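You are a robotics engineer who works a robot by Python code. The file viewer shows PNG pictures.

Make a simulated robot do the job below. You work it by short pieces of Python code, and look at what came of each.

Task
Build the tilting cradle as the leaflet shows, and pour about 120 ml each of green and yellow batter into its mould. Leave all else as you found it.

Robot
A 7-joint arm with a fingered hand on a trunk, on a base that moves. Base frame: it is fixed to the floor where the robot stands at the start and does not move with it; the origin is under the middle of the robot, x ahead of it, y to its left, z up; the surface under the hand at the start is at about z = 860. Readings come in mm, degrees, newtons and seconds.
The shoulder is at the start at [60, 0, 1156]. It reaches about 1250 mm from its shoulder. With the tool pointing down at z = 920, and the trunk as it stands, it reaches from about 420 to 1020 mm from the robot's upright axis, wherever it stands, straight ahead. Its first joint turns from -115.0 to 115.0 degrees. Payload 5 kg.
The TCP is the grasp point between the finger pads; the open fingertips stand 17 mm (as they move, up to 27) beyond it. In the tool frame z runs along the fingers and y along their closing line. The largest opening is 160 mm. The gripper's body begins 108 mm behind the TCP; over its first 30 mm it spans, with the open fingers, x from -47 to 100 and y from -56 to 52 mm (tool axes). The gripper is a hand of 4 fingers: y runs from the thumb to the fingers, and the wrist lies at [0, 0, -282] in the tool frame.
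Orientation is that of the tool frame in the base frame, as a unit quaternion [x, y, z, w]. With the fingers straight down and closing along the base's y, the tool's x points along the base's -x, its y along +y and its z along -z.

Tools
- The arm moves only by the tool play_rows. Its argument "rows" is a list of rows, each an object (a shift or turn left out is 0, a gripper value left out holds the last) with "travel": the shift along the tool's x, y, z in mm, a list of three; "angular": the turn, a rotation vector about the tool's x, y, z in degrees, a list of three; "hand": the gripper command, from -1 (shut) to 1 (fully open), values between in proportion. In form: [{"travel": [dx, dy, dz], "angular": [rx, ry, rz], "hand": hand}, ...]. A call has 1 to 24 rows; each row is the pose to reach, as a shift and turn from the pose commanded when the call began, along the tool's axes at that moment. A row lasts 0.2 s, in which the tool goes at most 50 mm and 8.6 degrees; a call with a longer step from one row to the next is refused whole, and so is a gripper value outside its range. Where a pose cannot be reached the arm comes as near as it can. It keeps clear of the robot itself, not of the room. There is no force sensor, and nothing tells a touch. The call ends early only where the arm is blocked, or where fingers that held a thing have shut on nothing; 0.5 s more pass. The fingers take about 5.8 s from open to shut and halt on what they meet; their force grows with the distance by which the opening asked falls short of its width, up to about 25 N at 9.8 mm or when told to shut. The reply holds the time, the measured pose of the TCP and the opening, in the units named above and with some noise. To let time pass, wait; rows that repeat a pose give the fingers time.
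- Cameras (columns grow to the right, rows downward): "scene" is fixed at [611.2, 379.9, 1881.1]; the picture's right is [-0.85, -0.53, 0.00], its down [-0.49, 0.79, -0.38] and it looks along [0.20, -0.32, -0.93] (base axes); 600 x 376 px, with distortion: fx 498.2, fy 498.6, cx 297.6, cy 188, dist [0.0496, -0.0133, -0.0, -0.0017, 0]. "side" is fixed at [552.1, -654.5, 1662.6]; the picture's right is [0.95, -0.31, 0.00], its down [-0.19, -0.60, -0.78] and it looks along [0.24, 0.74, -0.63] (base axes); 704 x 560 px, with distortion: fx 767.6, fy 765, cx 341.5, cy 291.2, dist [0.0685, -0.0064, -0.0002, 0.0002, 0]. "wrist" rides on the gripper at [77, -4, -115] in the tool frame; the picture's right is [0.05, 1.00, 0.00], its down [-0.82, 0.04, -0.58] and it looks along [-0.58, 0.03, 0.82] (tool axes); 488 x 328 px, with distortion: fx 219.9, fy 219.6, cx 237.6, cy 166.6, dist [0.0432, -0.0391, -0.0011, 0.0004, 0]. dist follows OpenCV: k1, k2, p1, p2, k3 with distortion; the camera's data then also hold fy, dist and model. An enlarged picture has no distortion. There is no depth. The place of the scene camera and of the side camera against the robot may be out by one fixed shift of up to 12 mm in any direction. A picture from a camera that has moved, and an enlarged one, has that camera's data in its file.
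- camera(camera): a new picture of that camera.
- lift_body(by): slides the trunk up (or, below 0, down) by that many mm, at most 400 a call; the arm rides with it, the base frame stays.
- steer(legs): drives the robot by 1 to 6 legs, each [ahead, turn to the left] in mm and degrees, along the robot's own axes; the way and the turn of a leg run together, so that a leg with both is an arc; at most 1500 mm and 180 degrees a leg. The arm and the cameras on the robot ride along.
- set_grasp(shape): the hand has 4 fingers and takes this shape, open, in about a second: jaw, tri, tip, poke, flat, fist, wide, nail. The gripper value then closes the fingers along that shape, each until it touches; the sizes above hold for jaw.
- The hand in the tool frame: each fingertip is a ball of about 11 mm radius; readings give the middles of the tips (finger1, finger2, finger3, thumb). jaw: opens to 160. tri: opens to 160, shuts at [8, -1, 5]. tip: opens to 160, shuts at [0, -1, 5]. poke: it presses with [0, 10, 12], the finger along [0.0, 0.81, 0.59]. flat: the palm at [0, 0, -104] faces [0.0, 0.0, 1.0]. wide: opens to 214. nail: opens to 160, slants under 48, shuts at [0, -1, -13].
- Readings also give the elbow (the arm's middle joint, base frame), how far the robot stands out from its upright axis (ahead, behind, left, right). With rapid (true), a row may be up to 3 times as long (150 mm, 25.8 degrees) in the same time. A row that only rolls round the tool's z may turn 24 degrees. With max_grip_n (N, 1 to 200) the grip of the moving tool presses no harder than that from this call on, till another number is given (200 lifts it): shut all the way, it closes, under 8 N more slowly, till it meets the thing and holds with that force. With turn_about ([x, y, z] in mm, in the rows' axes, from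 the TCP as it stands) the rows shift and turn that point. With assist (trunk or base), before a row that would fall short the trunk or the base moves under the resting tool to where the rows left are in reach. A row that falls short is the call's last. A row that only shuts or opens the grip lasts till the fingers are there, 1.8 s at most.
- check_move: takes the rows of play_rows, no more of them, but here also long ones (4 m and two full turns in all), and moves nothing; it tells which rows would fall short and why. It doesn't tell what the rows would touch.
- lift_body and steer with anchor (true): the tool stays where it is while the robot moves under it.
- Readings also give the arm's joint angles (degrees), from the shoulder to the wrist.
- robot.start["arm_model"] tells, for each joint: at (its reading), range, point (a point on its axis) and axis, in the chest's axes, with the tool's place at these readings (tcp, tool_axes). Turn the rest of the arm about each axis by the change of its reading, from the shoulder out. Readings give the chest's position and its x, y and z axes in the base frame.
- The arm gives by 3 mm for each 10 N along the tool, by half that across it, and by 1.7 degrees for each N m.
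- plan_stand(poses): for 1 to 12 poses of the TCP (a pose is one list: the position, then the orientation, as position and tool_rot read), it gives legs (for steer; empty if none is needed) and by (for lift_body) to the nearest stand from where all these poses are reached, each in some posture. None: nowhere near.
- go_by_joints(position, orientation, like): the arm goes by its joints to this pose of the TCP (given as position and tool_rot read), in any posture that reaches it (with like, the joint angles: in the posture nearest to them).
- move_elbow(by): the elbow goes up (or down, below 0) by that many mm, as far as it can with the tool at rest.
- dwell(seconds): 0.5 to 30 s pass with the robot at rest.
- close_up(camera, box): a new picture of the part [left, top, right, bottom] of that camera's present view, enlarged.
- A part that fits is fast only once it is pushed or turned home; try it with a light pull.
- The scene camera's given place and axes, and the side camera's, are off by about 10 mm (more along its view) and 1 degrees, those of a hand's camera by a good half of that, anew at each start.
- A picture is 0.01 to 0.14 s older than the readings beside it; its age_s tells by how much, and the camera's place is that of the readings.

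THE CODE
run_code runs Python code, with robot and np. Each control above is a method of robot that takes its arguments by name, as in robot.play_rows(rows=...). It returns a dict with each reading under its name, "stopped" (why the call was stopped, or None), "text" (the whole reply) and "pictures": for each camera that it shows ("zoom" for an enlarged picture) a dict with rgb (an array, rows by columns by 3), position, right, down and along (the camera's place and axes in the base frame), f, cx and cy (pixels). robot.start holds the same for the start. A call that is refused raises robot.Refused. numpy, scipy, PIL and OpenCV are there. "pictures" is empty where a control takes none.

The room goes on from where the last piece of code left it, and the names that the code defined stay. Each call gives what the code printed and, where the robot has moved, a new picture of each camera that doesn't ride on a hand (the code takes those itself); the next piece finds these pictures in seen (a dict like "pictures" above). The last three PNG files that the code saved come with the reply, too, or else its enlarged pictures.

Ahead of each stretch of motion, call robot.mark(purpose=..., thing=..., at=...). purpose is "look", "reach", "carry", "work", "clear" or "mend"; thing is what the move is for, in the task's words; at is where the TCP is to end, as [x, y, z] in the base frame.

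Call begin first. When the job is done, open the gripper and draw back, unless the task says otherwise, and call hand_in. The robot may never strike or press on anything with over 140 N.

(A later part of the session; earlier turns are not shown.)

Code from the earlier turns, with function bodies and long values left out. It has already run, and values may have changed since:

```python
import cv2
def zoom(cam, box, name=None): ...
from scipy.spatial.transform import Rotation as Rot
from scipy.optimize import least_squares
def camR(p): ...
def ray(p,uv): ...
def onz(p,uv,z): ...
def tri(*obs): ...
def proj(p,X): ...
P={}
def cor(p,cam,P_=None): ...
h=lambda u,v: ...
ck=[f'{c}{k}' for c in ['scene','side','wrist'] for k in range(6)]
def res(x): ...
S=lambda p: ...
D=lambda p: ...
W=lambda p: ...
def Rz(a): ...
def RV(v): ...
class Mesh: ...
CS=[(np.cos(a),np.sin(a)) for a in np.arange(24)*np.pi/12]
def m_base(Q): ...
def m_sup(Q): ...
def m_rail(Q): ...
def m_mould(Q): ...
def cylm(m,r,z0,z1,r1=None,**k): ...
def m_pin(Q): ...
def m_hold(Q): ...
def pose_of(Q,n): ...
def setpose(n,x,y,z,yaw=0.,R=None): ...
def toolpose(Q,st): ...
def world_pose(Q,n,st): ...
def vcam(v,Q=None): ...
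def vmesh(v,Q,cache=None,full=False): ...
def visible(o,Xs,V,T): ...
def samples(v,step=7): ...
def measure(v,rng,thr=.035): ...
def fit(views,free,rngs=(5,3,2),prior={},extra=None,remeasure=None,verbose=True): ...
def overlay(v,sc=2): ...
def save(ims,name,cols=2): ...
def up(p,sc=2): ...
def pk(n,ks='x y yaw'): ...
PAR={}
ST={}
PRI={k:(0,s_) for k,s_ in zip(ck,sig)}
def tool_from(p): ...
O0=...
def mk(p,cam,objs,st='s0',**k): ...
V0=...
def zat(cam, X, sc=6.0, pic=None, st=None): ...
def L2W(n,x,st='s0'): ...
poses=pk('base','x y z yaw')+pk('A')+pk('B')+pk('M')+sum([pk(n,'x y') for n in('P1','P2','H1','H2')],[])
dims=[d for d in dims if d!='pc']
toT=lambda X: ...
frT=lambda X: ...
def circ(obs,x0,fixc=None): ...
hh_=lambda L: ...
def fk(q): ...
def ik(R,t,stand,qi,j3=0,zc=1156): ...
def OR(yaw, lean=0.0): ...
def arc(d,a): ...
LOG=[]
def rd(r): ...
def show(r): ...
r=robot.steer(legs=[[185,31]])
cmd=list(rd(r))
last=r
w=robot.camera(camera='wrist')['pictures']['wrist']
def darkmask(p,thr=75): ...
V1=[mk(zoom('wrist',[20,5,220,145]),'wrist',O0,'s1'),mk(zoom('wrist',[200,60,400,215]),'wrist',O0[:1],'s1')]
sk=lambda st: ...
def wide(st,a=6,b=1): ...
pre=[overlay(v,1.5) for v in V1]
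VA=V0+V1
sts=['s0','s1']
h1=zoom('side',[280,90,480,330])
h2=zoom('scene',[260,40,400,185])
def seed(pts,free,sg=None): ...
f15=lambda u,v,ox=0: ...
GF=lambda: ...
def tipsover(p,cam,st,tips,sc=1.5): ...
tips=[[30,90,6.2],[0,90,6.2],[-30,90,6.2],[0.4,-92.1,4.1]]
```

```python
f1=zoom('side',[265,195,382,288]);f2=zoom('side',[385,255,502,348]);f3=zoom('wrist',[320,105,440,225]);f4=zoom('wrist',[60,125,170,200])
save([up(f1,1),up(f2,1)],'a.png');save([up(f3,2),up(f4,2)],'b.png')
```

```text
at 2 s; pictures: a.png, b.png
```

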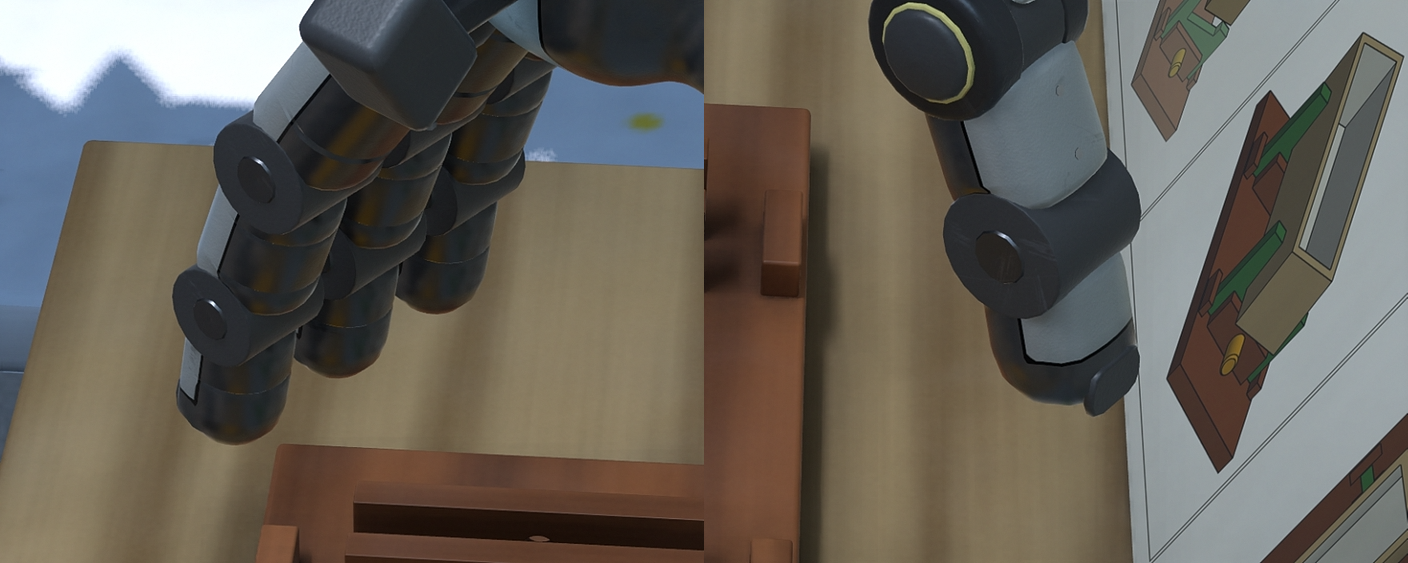

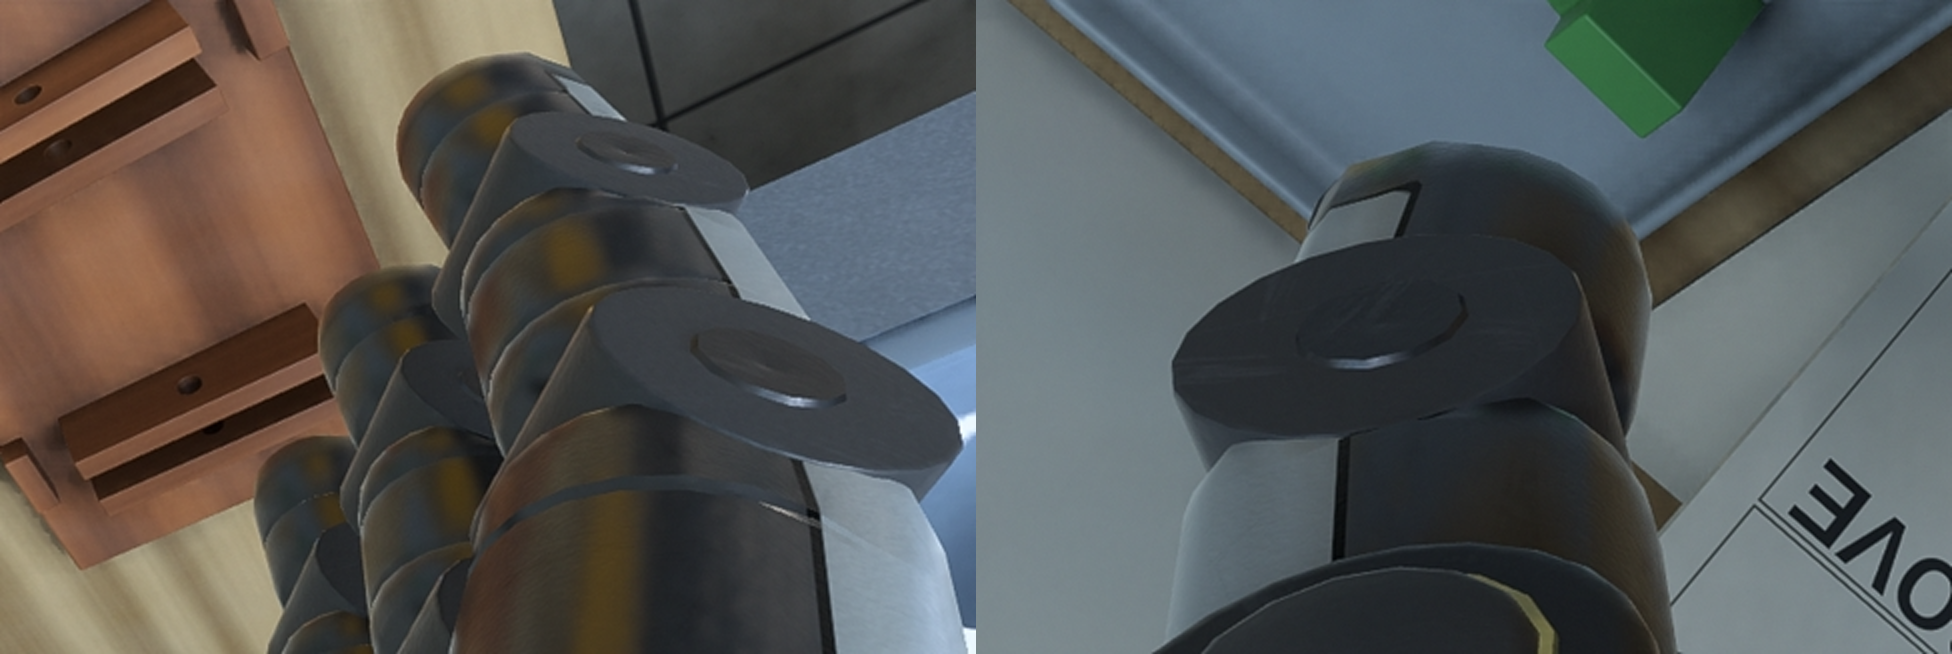

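```python
h2_=lambda L,ox=0:[((u-ox+.5)/2-.5,(v+.5)/2-.5) for u,v in L]
SIL=[(mk(f1,'side',[],'s1'),tips[0],'rf',[(186,421),(210,438),(236,444),(262,437),(282,414)]),
(mk(f1,'side',[],'s1'),tips[1],'rf',[(303,365),(335,378),(362,371),(383,347)]),
(mk(f1,'side',[],'s1'),tips[2],'rf',[(402,302),(435,314),(460,307),(480,285)]),
(mk(f2,'side',[],'s1'),tips[3],'rt',[(996-704,365),(1015-704,389),(1040-704,402),(1070-704,406)]),
(mk(f3,'wrist',[],'s1'),tips[0],'rf',h2_([(396,145),(410,102),(445,69),(490,54),(527,53)])),
(mk(f3,'wrist',[],'s1'),tips[1],'rf',h2_([(318,335),(327,301),(355,275),(395,264)])),
(mk(f3,'wrist',[],'s1'),tips[2],'rf',h2_([(253,495),(265,459),(290,440),(325,435)])),
(mk(f4,'wrist',[],'s1'),tips[3],'rt',h2_([(1350,167),(1434,141),(1530,152),(1605,196),(1645,260)],976))]
CAP=[((SIL[0][0],(210,318)),(SIL[4][0],h2_([(628,150)])[0])),((SIL[0][0],(255,180)),(SIL[4][0],h2_([(768,363)])[0])),((SIL[3][0],(293,258)),(SIL[7][0],h2_([(1381,317)],976)[0]))]
def extra(Q):
    r=[]
    for v,tp,rk,pts in SIL:
        c=vcam(v,Q);R,t=toolpose(Q,v['st']);X_=R@np.array(tp)+t
        for uv in pts:
            o,d=ray(c,uv);r.append((np.linalg.norm(np.cross(X_-o,d))-Q[rk])/.6)
    for (v1,a),(v2,b) in CAP:
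        o1,d1=ray(vcam(v1,Q),a);o2,d2=ray(vcam(v2,Q),b);n=np.cross(d1,d2);r.append((o1-o2)@n/np.linalg.norm(n)/.4)
    return np.array(r)
P.update(rf=11,rt=12.6);PRI.update(rf=(10.9,.3),rt=(12.6,.5));dims+=['rf','rt']
fit(VA,GF(),rngs=(2,2,2),extra=extra);print(extra(P)*.6)
YAW=P['base.yaw'];RT=Rz(YAW)
for n in ['base','A','B','M','P1','P2']: print(n,toT(L2W(n,[0,0,0])))
```

```text
views [(475, 0.19), (868, 0.31), (412, 0.11), (767, 0.2), (401, 0.12), (242, 0.16), (520, 0.18), (620, 0.21), (456, 0.17), (782, 0.26), (469, 0.31), (664, 0.33), (525, 0.1), (388, 0.09), (447, 0.22), (348, 0.29)]
bW=155.53(0.34); bL=279.64(0.62); bT=17.63(0.17); bs=70.16(0.16); wl=49.98(0.12); wg=13.01(0.08); wo=16.44(0.05); wh=27.80(0.09); se=65.96(0.15); so=76.00(0.18); sl=15.80(0.10); sh=11.50(0.12); hr=4.80(0.10); hh=14.82(0.15); sL=129.54(0.31); sH=79.82(0.29); sh2=59.38(0.26); sT=11.83(0.07); x1=44.97(0.21); x2=37.38(0.27); z2=35.32(0.31); x3=-40.02(0.27); z3=48.97(0.29); x4=-41.17(0.21); shx=-0.00(0.20); shr=5.08(0.18); shh=14.23(0.35); rl=64.76(0.20); ri=7.18(0.07); ro=11.68(0.06); rh=13.07(0.17); mW=75.79(0.24); mL=219.84(0.47); mH=69.22(0.23); mw=7.61(0.14); mw2=7.70(0.22); mf=7.63(0.47); pR=9.38(0.07); pH=24.03(0.33); pr=4.02(0.33); oR=9.83(0.09); oH=24.88(0.31); or=5.69(0.12); ztray=864.46(1.00); zpin=904.06(0.94); rf=10.82(0.24); rt=12.97(0.31); base.x=852.59(0.85); base.y=196.00(1.04); base.z=877.42(0.98); base.yaw=-22.65(0.10); A.x=862.63(0.73); A.y=-118.37(0.69); A.yaw=67.35(0.11); B.x=955.04(0.89); B.y=-156.79(0.76); B.yaw=-112.68(0.11); M.x=880.78(0.95); M.y=-386.01(0.77); M.yaw=-22.66(0.12); P1.x=770.79(0.72); P1.y=-286.11(0.62); P2.x=736.03(0.76); P2.y=-369.18(0.66); H1.x=770.71(0.72); H1.y=-285.95(0.63); H2.x=735.97(0.77); H2.y=-369.04(0.68); scene0=-2.18(1.59); scene1=-11.31(1.46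); scene2=-3.91(1.88); scene3=-0.93(0.07); scene4=0.25(0.07); scene5=-0.69(0.09); side0=2.35(1.27); side1=9.18(0.79); side2=-0.16(1.62); side3=0.93(0.03); side4=0.30(0.08); side5=-0.14(0.07); wrist0=-4.26(0.45); wrist1=-3.32(0.41); wrist2=-19.74(0.50); wrist3=0.29(0.08); wrist4=-0.16(0.10); wrist5=0.15(0.10); s0:0=-0.14(0.57); s0:1=0.56(0.56); s0:2=0.00(0.52); s0:3=0.04(0.08); s0:4=0.04(0.08); s0:5=0.06(0.07); s1:0=0.18(0.56); s1:1=-0.46(0.55); s1:2=-0.02(0.51); s1:3=-0.00(0.08); s1:4=-0.05(0.08); s1:5=-0.07(0.08)
[ 0.73  0.14  0.22  0.29 -0.05 -0.1   0.26  0.23 -0.06 -0.13  0.22  0.26  0.11 -0.38 -0.19 -0.04  0.44 -0.25 -0.18 -0.11 -0.19 -0.05 -0.31  0.05
  0.02 -0.26 -0.25 -0.04 -0.17 -0.68  0.36 -0.06 -0.16  0.16  0.41 -0.3  -0.02 -0.09]
base [711.37 509.18 877.42]
A [841.69 222.92 864.46]
B [941.77 223.04 864.46]
M [961.5  -17.09 864.46]
P1 [821.52  32.75 904.06]
P2 [821.43 -57.3  904.06]
at 2 s; pictures: none, as the robot has not moved
```

```python
_cor0=cor
def cor(p,cam,P_=None):
    P_=P if P_ is None else P_
    q=_cor0(p,cam,P_);k=1+P_.get(cam+'f',0)/100;q['f']=p['f']*k
    if 'fy' in p: q['fy']=p['fy']*k
    return q
for c in('scene','side','wrist'):
    P[c+'f']=0.;PRI[c+'f']=(0,.5);ck.append(c+'f')
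PRI.update(wrist0=(0,5),wrist1=(0,5),wrist2=(0,12),scene2=(0,20),side2=(0,20))
fit(VA,GF(),rngs=(2,2,2),extra=extra);print(extra(P)*.6)
YAW=P['base.yaw'];RT=Rz(YAW)
for n in ['base','A','B','M','P1','P2']: print(n,toT(L2W(n,[0,0,0])))
from scipy.spatial.transform import Slerp
from scipy.ndimage import gaussian_filter1d
def hv(wd): return float(np.clip(wd/80-1,-1,1))
def path(wps,vmax=42,amax=7.5,blend=.7,nmin=2,start=None):
    # wps: list of (R, t) in base frame; smooth, eased list of poses
    ps=[tuple(cmd if start is None else start)]+list(wps);s=[0]
    for (Ra,ta),(Rb,tb) in zip(ps,ps[1:]):
        s.append(s[-1]+max(np.linalg.norm(tb-ta)/vmax,np.degrees(Rot.from_matrix(Ra.T@Rb).magnitude())/amax,1e-4))
    s=np.array(s);N=600;ss=np.linspace(0,s[-1],N)
    T_=np.stack([np.interp(ss,s,[p[1][k] for p in ps]) for k in range(3)],1)
    Q_=Slerp(s,Rot.from_matrix([p[0] for p in ps]))(np.clip(ss,0,s[-1])).as_quat()
    for i in range(1,N):
        if Q_[i]@Q_[i-1]<0: Q_[i]*=-1
    Y=np.c_[T_,Q_]
    if len(wps)>1 and blend>0:
        Z=np.r_[2*Y[0]-Y[:0:-1],Y,2*Y[-1]-Y[-2::-1]];Y=gaussian_filter1d(Z,min(blend/s[-1]*N,N/5),axis=0)[N-1:2*N-1]
    ramp=min(1.6,s[-1]);n=max(nmin,int(np.ceil(s[-1]+ramp)));tt=np.linspace(0,n,2001);ramp=max(ramp,min(1.,n/2))
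    vv=np.minimum(1,np.minimum(tt,n-tt)/ramp);cs=np.cumsum(vv);cs=cs/cs[-1]*s[-1];si=np.interp(np.arange(1,n+1),tt,cs)
    out=np.stack([np.interp(si,ss,Y[:,k]) for k in range(7)],1)
    return [(Rot.from_quat(o[3:]).as_matrix(),o[:3]) for o in out]
def torows(ps,hands=None):
    rows=[]
    for i,(R,t) in enumerate(ps):
        r={'travel':[float(x) for x in cmd[0].T@(t-cmd[1])],'angular':[float(x) for x in np.degrees(Rot.from_matrix(cmd[0].T@R).as_rotvec())]}
        if hands is not None and hands[i] is not None: r['hand']=hv(hands[i])
        rows.append(r)
    return rows
def play(ps,hand=None,**kw):
    global cmd,last
    hands=hand if isinstance(hand,(list,np.ndarray)) else [hand]*len(ps)
    for i in range(0,len(ps),24):
        r=robot.play_rows(rows=torows(ps[i:i+24],hands[i:i+24]),**kw);last=r
        cmd=list(ps[i:i+24][-1]);LOG.append((cmd,r));show(r)
        if r['stopped'] or np.linalg.norm(rd(r)[1]-cmd[1])>8:
            print('!!',r['text']);cmd=list(rd(r));raise RuntimeError('stopped')
    return r
def chk(ps):
    if len(ps)>24: ps=[ps[int(i)] for i in np.linspace(0,len(ps)-1,24).round()]
    print(len(ps),robot.check_move(rows=torows(ps))['text'])
def TP(v,u,z): return frT([v,u,z])
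Rs,ts=toolpose(P,'s1');cmd=[rd(last)[0],(ts+rd(last)[1])/2]
gB=L2W('B',[-27,0,47]);RB=OR(270);print(toT(gB))
ps=path([(RB,gB+frT([-25,-10,150])),(RB,gB+[0,0,55])]);chk(ps+[(RB,gB)])
```

```text
views [(476, 0.19), (868, 0.31), (411, 0.12), (766, 0.2), (401, 0.11), (242, 0.16), (520, 0.18), (622, 0.21), (456, 0.18), (782, 0.26), (469, 0.3), (664, 0.33), (525, 0.1), (388, 0.09), (446, 0.2), (350, 0.26)]
bW=155.54(0.36); bL=279.64(0.65); bT=17.64(0.17); bs=70.16(0.16); wl=49.98(0.12); wg=13.01(0.08); wo=16.44(0.05); wh=27.80(0.09); se=65.96(0.16); so=76.01(0.19); sl=15.80(0.10); sh=11.51(0.12); hr=4.80(0.10); hh=14.82(0.15); sL=129.53(0.32); sH=79.80(0.30); sh2=59.36(0.26); sT=11.83(0.07); x1=44.97(0.22); x2=37.38(0.27); z2=35.32(0.31); x3=-40.02(0.27); z3=48.95(0.29); x4=-41.16(0.21); shx=0.01(0.20); shr=5.09(0.18); shh=14.22(0.34); rl=64.76(0.20); ri=7.19(0.07); ro=11.69(0.06); rh=13.06(0.17); mW=75.80(0.24); mL=219.86(0.48); mH=69.21(0.23); mw=7.61(0.14); mw2=7.69(0.22); mf=7.62(0.47); pR=9.38(0.07); pH=24.03(0.33); pr=4.02(0.33); oR=9.83(0.09); oH=24.89(0.31); or=5.69(0.12); ztray=865.16(1.05); zpin=904.77(0.99); rf=10.76(0.24); rt=12.99(0.32); base.x=852.39(0.86); base.y=195.45(1.08); base.z=878.05(1.02); base.yaw=-22.70(0.11); A.x=862.15(0.77); A.y=-118.92(0.74); A.yaw=67.29(0.11); B.x=954.52(0.93); B.y=-157.43(0.83); B.yaw=-112.74(0.11); M.x=880.05(1.02); M.y=-386.62(0.84); M.yaw=-22.72(0.12); P1.x=770.14(0.79); P1.y=-286.58(0.67); P2.x=735.31(0.86); P2.y=-369.61(0.70); H1.x=770.06(0.80); H1.y=-286.43(0.68); H2.x=735.24(0.87); H2.y=-369.49(0.72); scene0=-2.01(1.61); scene1=-11.84(1.56); scene2=-3.67(4.93); scene3=-0.94(0.08); scene4=0.27(0.08); scene5=-0.65(0.10); side0=1.68(1.32); side1=9.08(0.80); side2=-0.09(3.17); side3=0.93(0.03); side4=0.34(0.09); side5=-0.10(0.07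); wrist0=-4.14(0.48); wrist1=-3.24(0.42); wrist2=-19.55(0.64); wrist3=0.32(0.09); wrist4=-0.22(0.11); wrist5=0.18(0.10); scenef=-0.07(0.40); sidef=-0.08(0.29); wristf=-0.28(0.23); s0:0=-0.10(0.57); s0:1=0.53(0.56); s0:2=-0.06(0.52); s0:3=0.05(0.08); s0:4=0.05(0.08); s0:5=0.05(0.07); s1:0=0.11(0.56); s1:1=-0.43(0.56); s1:2=0.06(0.52); s1:3=-0.01(0.08); s1:4=-0.06(0.08); s1:5=-0.08(0.08)
[ 0.8   0.13  0.16  0.21 -0.11 -0.1   0.21  0.17 -0.09 -0.15  0.16  0.21  0.11 -0.36 -0.16 -0.01  0.45 -0.26 -0.19 -0.11 -0.16  0.01 -0.3   0.05
  0.03 -0.24 -0.21 -0.03 -0.18 -0.67  0.53  0.03 -0.18  0.04  0.22 -0.16  0.13 -0.03]
base [710.98 509.21 878.05]
A [841.27 222.94 865.16]
B [941.34 223.06 865.16]
M [961.08 -17.12 865.16]
P1 [821.08  32.76 904.77]
P2 [820.98 -57.28 904.77]
[941.36 250.06 912.16]
10 every row is in reach
fingertips at the last pose, as now bent (base frame): [[869.0, -125.0, 906.0], [881.0, -97.0, 906.0], [893.0, -69.0, 906.0], [1049.0, -167.0, 908.0]]
at 2 s; pictures: scene, side
```

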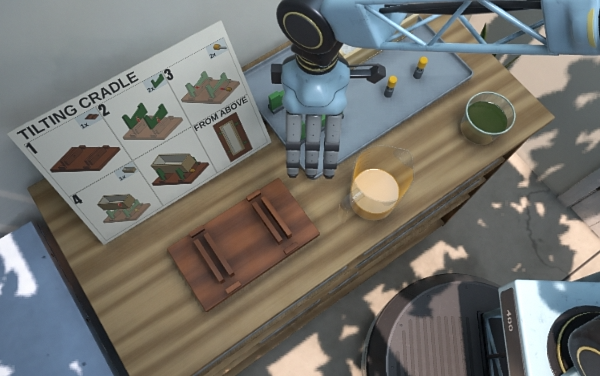

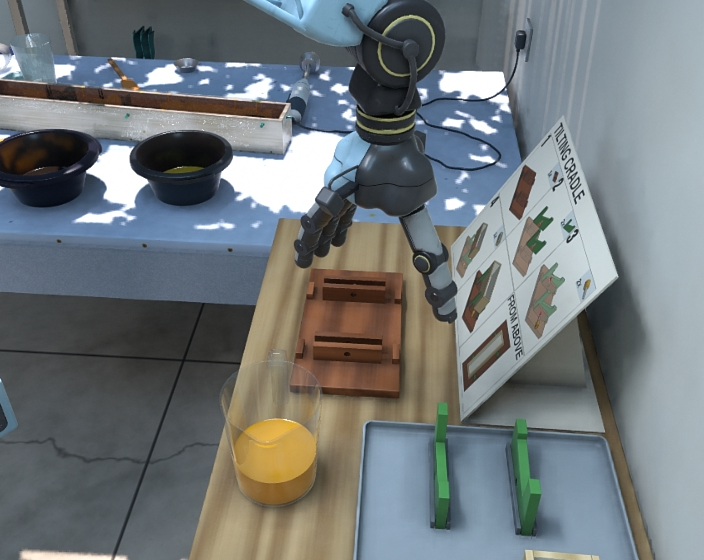

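```python
nst=[1]
def state():
    nst[0]+=1;s_=f's{nst[0]}';w=robot.camera(camera='wrist')['pictures']['wrist'];ST[s_]=tool_from(w)
    print(s_,'cam-derived tool minus cmd',toT(ST[s_][1]-cmd[1]),toT(np.degrees(Rot.from_matrix(ST[s_][0]@cmd[0].T).as_rotvec())))
    CM[s_]=tuple(cmd);return s_,w
CM={}
def mark(p,th,at): robot.mark(purpose=p,thing=th,at=[float(x) for x in at])
mark('reach','first green support',gB)
play(path([(RB,gB+frT([-25,-10,150])),(RB,gB+[0,0,55])],vmax=24),hand=50)
st,w=state();v=mk(zoom('wrist',[130,30,350,240]),'wrist',O0[1:6],st)
save([up(w,1.5),overlay(v,1.5)],'a.png')
```

```text
t 5.5 stopped None T [939.64 250.66 965.  ] err [-1.72  0.61 -2.16] [0.32, 0.06, -0.05] w 49.8 q [63.9, 45.7, 26.6, 84.3, -22.7, 55.4, -157.6] tips [[30.4, 35.6, 6.4], [-0.5, 34.6, 5.9], [-30.6, 34.8, 5.6], [-0.3, -36.9, 4.4]]
s2 cam-derived tool minus cmd [-0.82  1.24 -0.78] [ 0.28  0.06 -0.04]
at 6 s; pictures: scene, side, a.png
```

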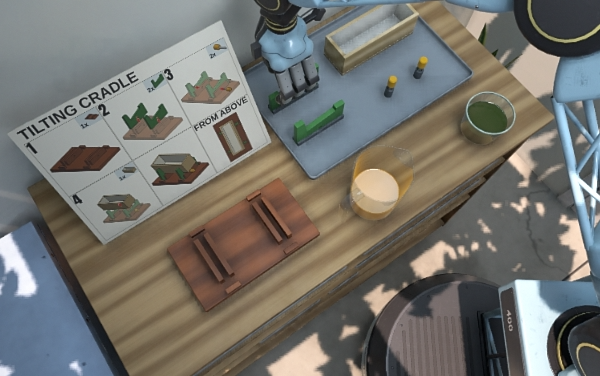

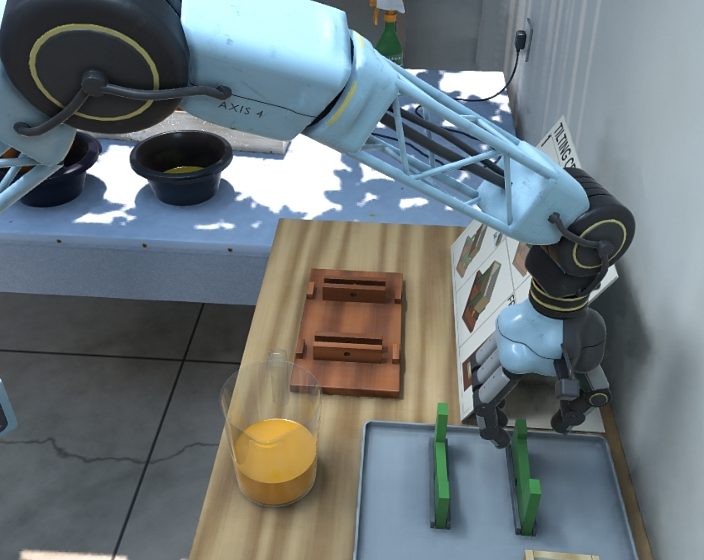

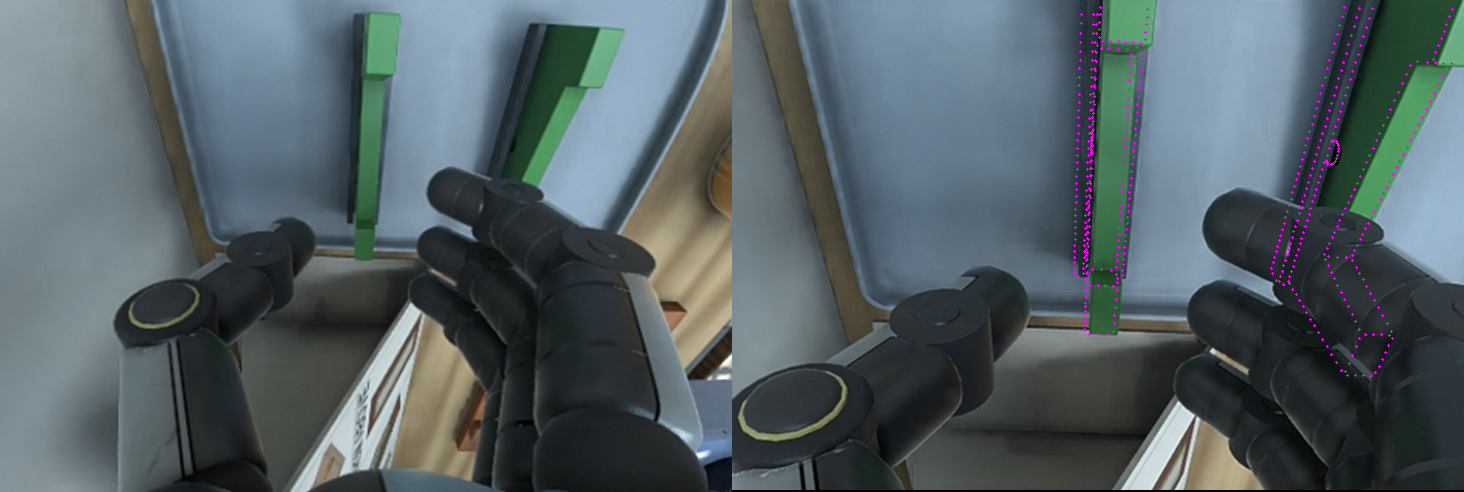

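```python
v=mk(zoom('wrist',[190,0,440,180]),'wrist',O0[1:5],st);v['mask']=darkmask(v['p'],95)
fit([v],sk(st),rngs=(7,5,3,2),prior=wide(st,5,1));im=overlay(v,2)
VA.append(v);sts.append(st)
fit(VA,GF(),rngs=(2,2),extra=extra,remeasure=[],verbose=False);fit(VA,GF(),rngs=(2,),extra=extra)
YAW=P['base.yaw'];RT=Rz(YAW)
for n in ['base','A','B','M','P1','P2']: print(n,toT(L2W(n,[0,0,0])))
def tp_show(st):
    R,t=toolpose(P,st);print('tool by vision',toT(t),'minus cmd',toT(t-CM[st][1]),toT(np.degrees(Rot.from_matrix(R@CM[st][0].T).as_rotvec())))
tp_show(st)
z=zat('side',cmd[1],4)
save([im,tipsover(z,'side',st,last['fingertips'],1.2)],'a.png')
```

```text
views [(180, 0.25)]
s2:0=1.66(0.23); s2:1=-1.11(0.25); s2:2=0.74(0.48); s2:3=-0.13(0.23); s2:4=0.02(0.20); s2:5=0.15(0.10)
views [(475, 0.19), (868, 0.3), (411, 0.12), (766, 0.2), (401, 0.11), (242, 0.17), (521, 0.18), (622, 0.22), (459, 0.17), (782, 0.26), (468, 0.3), (664, 0.32), (524, 0.1), (388, 0.1), (446, 0.22), (349, 0.27), (180, 0.28)]
bW=155.21(0.29); bL=279.04(0.52); bT=17.60(0.17); bs=70.01(0.13); wl=49.87(0.10); wg=12.99(0.08); wo=16.41(0.05); wh=27.73(0.08); se=65.82(0.13); so=75.84(0.15); sl=15.77(0.09); sh=11.48(0.12); hr=4.79(0.10); hh=14.78(0.15); sL=129.26(0.26); sH=79.70(0.28); sh2=59.26(0.24); sT=11.78(0.06); x1=44.88(0.19); x2=37.28(0.26); z2=35.28(0.31); x3=-39.94(0.26); z3=48.87(0.28); x4=-41.07(0.19); shx=-0.00(0.20); shr=5.08(0.18); shh=14.18(0.34); rl=64.61(0.18); ri=7.17(0.07); ro=11.66(0.05); rh=13.06(0.16); mW=75.63(0.22); mL=219.51(0.41); mH=69.10(0.21); mw=7.60(0.14); mw2=7.67(0.23); mf=7.60(0.47); pR=9.37(0.07); pH=23.99(0.33); pr=4.01(0.34); oR=9.82(0.09); oH=24.81(0.30); or=5.68(0.12); ztray=865.57(0.75); zpin=905.06(0.76); rf=10.80(0.24); rt=12.94(0.31); base.x=851.38(0.64); base.y=195.11(0.77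); base.z=878.51(0.75); base.yaw=-22.66(0.09); A.x=861.31(0.48); A.y=-118.60(0.52); A.yaw=67.33(0.10); B.x=953.48(0.56); B.y=-156.99(0.57); B.yaw=-112.70(0.10); M.x=879.31(0.70); M.y=-385.83(0.65); M.yaw=-22.68(0.11); P1.x=769.61(0.57); P1.y=-286.09(0.53); P2.x=734.89(0.64); P2.y=-369.04(0.59); H1.x=769.50(0.57); H1.y=-285.93(0.54); H2.x=734.79(0.65); H2.y=-368.90(0.60); scene0=-1.70(1.55); scene1=-11.68(1.50); scene2=-1.82(4.81); scene3=-0.94(0.07); scene4=0.29(0.07); scene5=-0.68(0.09); side0=1.65(1.18); side1=9.25(0.76); side2=1.48(3.04); side3=0.93(0.03); side4=0.30(0.08); side5=-0.11(0.06); wrist0=-4.53(0.43); wrist1=-3.18(0.40); wrist2=-19.78(0.60); wrist3=0.35(0.08); wrist4=-0.14(0.09); wrist5=0.15(0.09); scenef=-0.08(0.40); sidef=-0.06(0.29); wristf=-0.21(0.19); s0:0=-0.07(0.56); s0:1=0.79(0.54); s0:2=-0.11(0.51); s0:3=0.05(0.08); s0:4=0.04(0.08); s0:5=0.05(0.07); s1:0=-0.46(0.46); s1:1=-0.26(0.48); s1:2=-0.20(0.44); s1:3=-0.01(0.08); s1:4=-0.06(0.08); s1:5=-0.11(0.07); s2:0=0.52(0.50); s2:1=-0.45(0.47); s2:2=0.33(0.48); s2:3=-0.03(0.09); s2:4=0.00(0.09); s2:5=0.05(0.08)
base [710.46 508.1  878.51]
A [840.5  222.44 865.57]
B [940.34 222.53 865.57]
M [960.08 -17.22 865.57]
P1 [820.42  32.55 905.06]
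P2 [820.34 -57.38 905.06]
tool by vision [941.33 250.55 966.71] minus cmd [-0.17  1.02 -0.45] [0.26 0.05 0.01]
at 6 s; pictures: a.png
```

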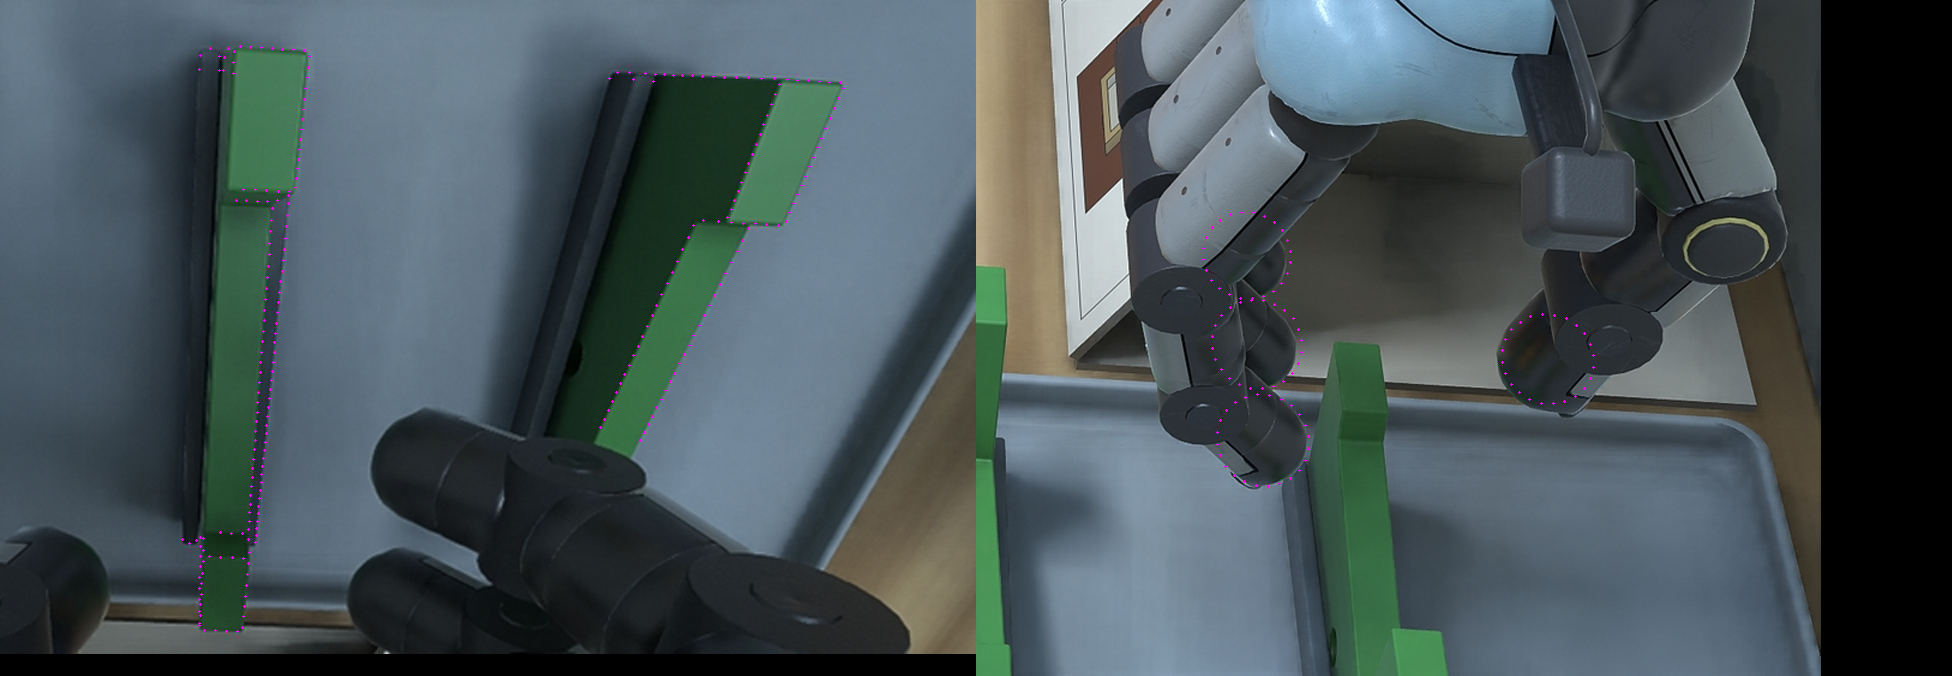

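```python
PRI.update(bL=(279.9,.15),mL=(220,.2))
fit(VA,GF(),rngs=(2,),extra=extra,remeasure=[],verbose=False);YAW=P['base.yaw'];RT=Rz(YAW);tp_show(st)
for n in ['base','A','B','M','P1','P2']: print(n,toT(L2W(n,[0,0,0])))
dR=RV(frT([-.27,-.05,0]))
gB=L2W('B',[-27,0,46.3])-frT([-.3,.9,-.6]);RB=dR@OR(270)
ps=path([(RB,gB)],vmax=20)
play(ps+[ps[-1]]*2,hand=[34]*len(ps)+[0,0],max_grip_n=20)
st,w=state()
z=zat('side',cmd[1],4);z2=zat('scene',cmd[1],4)
vs=[mk(w,'wrist',O0[1:5],st),mk(z,'side',O0[1:5],st),mk(z2,'scene',O0[1:5],st)]
save([overlay(vs[0],2),overlay(vs[1],1.3),overlay(vs[2],1.5)],'a.png')
```

```text
tool by vision [941.73 250.35 966.62] minus cmd [ 0.16  1.08 -0.55] [0.26 0.04 0.02]
base [710.41 508.74 877.97]
A [840.74 222.36 865.02]
B [940.81 222.46 865.02]
M [960.55 -17.78 865.02]
P1 [820.54  32.11 904.71]
P2 [820.45 -57.98 904.71]
t 8.5 stopped None T [939.99 248.52 911.9 ] err [-1.15 -0.04 -0.02] [0.08, -0.24, -0.1] w 9.4 q [63.0, 49.0, 25.0, 85.5, -24.6, 50.7, -156.3] tips [[29.8, 13.9, 6.0], [0.1, 13.6, 5.9], [-30.4, 14.2, 5.8], [0.2, -16.1, 3.6]]
s3 cam-derived tool minus cmd [-0.5   1.09 -1.03] [ 0.2  -0.1  -0.12]
at 9 s; pictures: scene, side, a.png
```

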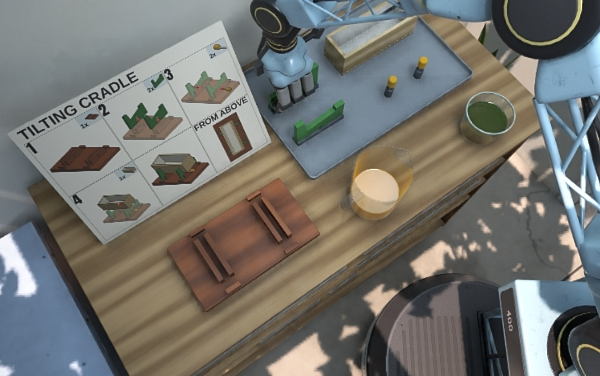

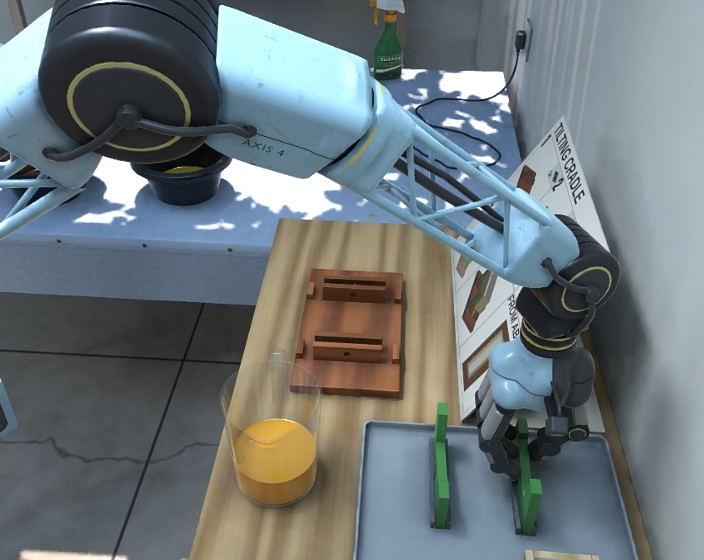

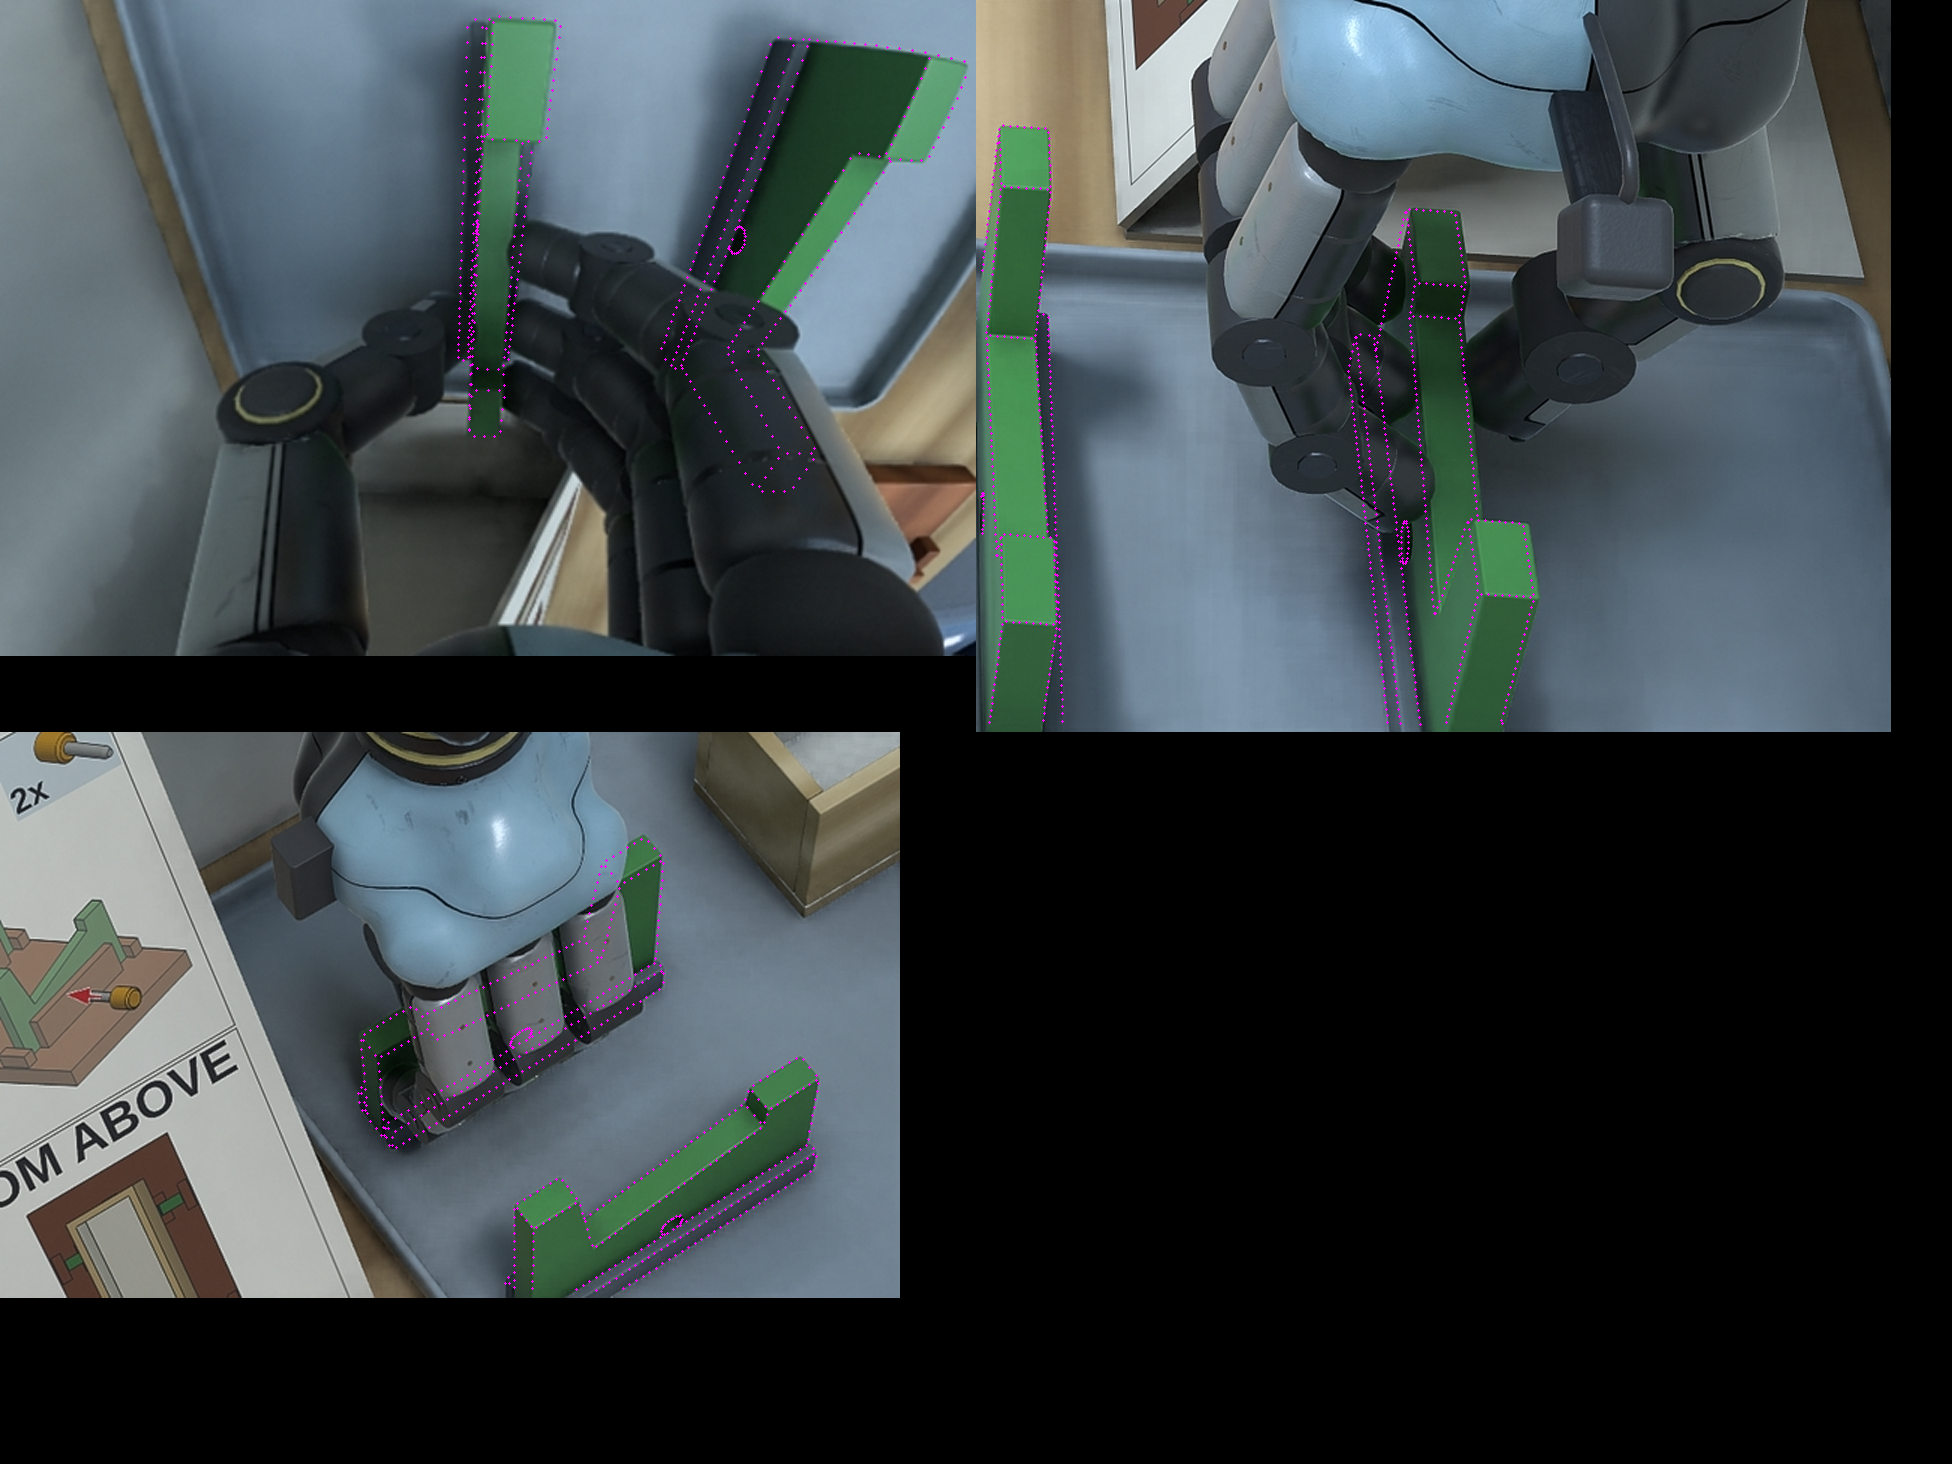

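```python
def attach(n,st,new):
    R,t=world_pose(P,n,st);Rt_,tt=toolpose(P,st);PAR[new]='tool';setpose(new,*(Rt_.T@(t-tt)),0.,Rt_.T@R)
def tool_for(n,Rw,tw):
    R,t=pose_of(P,n);Rt_=Rw@R.T;return Rt_,tw-Rt_@t
attach('B',st,'Bh');print(pose_of(P,'Bh'))
Rslot=RT@Rz(180);far=L2W('base',[0,P['bs'],0])
Rg,tg=tool_for('Bh',Rslot,far);mark('carry','first green support',tg)
ps=path([(cmd[0],cmd[1]+[0,0,112]),(OR(240),TP(815,325,1028)),(dR@Rg,tg+frT([0,-10,85])),(dR@Rg,tg+frT([0,-1,38]))],vmax=36)
play(ps)
st,w=state()
def greenmask(p):
    a=p['rgb'].astype(float);g=(a[...,1]>a[...,0]*1.12+2)&(a[...,1]>a[...,2]*1.12+2)
    g=cv2.morphologyEx(g.astype(np.uint8),cv2.MORPH_OPEN,np.ones((3,3),np.uint8));return g>0
def brownmask(p):
    a=p['rgb'].astype(float);g=(a[...,0]>a[...,1]*1.25+2)&(a[...,0]>a[...,2]*1.15+2)
    return cv2.morphologyEx(g.astype(np.uint8),cv2.MORPH_OPEN,np.ones((5,5),np.uint8))>0
def keep(m,d=9): return ~(cv2.dilate(m.astype(np.uint8),np.ones((d,d),np.uint8))>0)
OB=[('base','base'),('sup','Bh')]
c_=L2W('Bh',[0,0,10],st)
vs=[mk(zoom('wrist',[90,0,420,240]),'wrist',OB,st),mk(zat('side',c_,5),'side',OB,st),mk(zat('scene',c_,4),'scene',OB,st)]
save([overlay(vs[0],2),overlay(vs[1],1.3),overlay(vs[2],1.5),up(w,2)],'a.png')
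```

```text
(array([[ 1., -0.,  0.],
       [-0., -1., -0.],
       [ 0.,  0., -1.]]), array([27.13, -0.11, 45.9 ]))
t 12.7 stopped None T [737.17 578.79 961.4 ] err [-0.42  0.65 -0.43] [0.29, 0.07, 0.23] w 9.2 q [23.2, 37.0, 9.0, 97.0, -7.7, 46.8, -47.2] tips [[29.8, 13.9, 6.0], [0.1, 13.6, 5.9], [-30.4, 14.2, 5.8], [0.2, -16.1, 3.6]]
s4 cam-derived tool minus cmd [ 1.29  1.26 -1.05] [0.2  0.05 0.32]
at 13 s; pictures: scene, side, a.png
```

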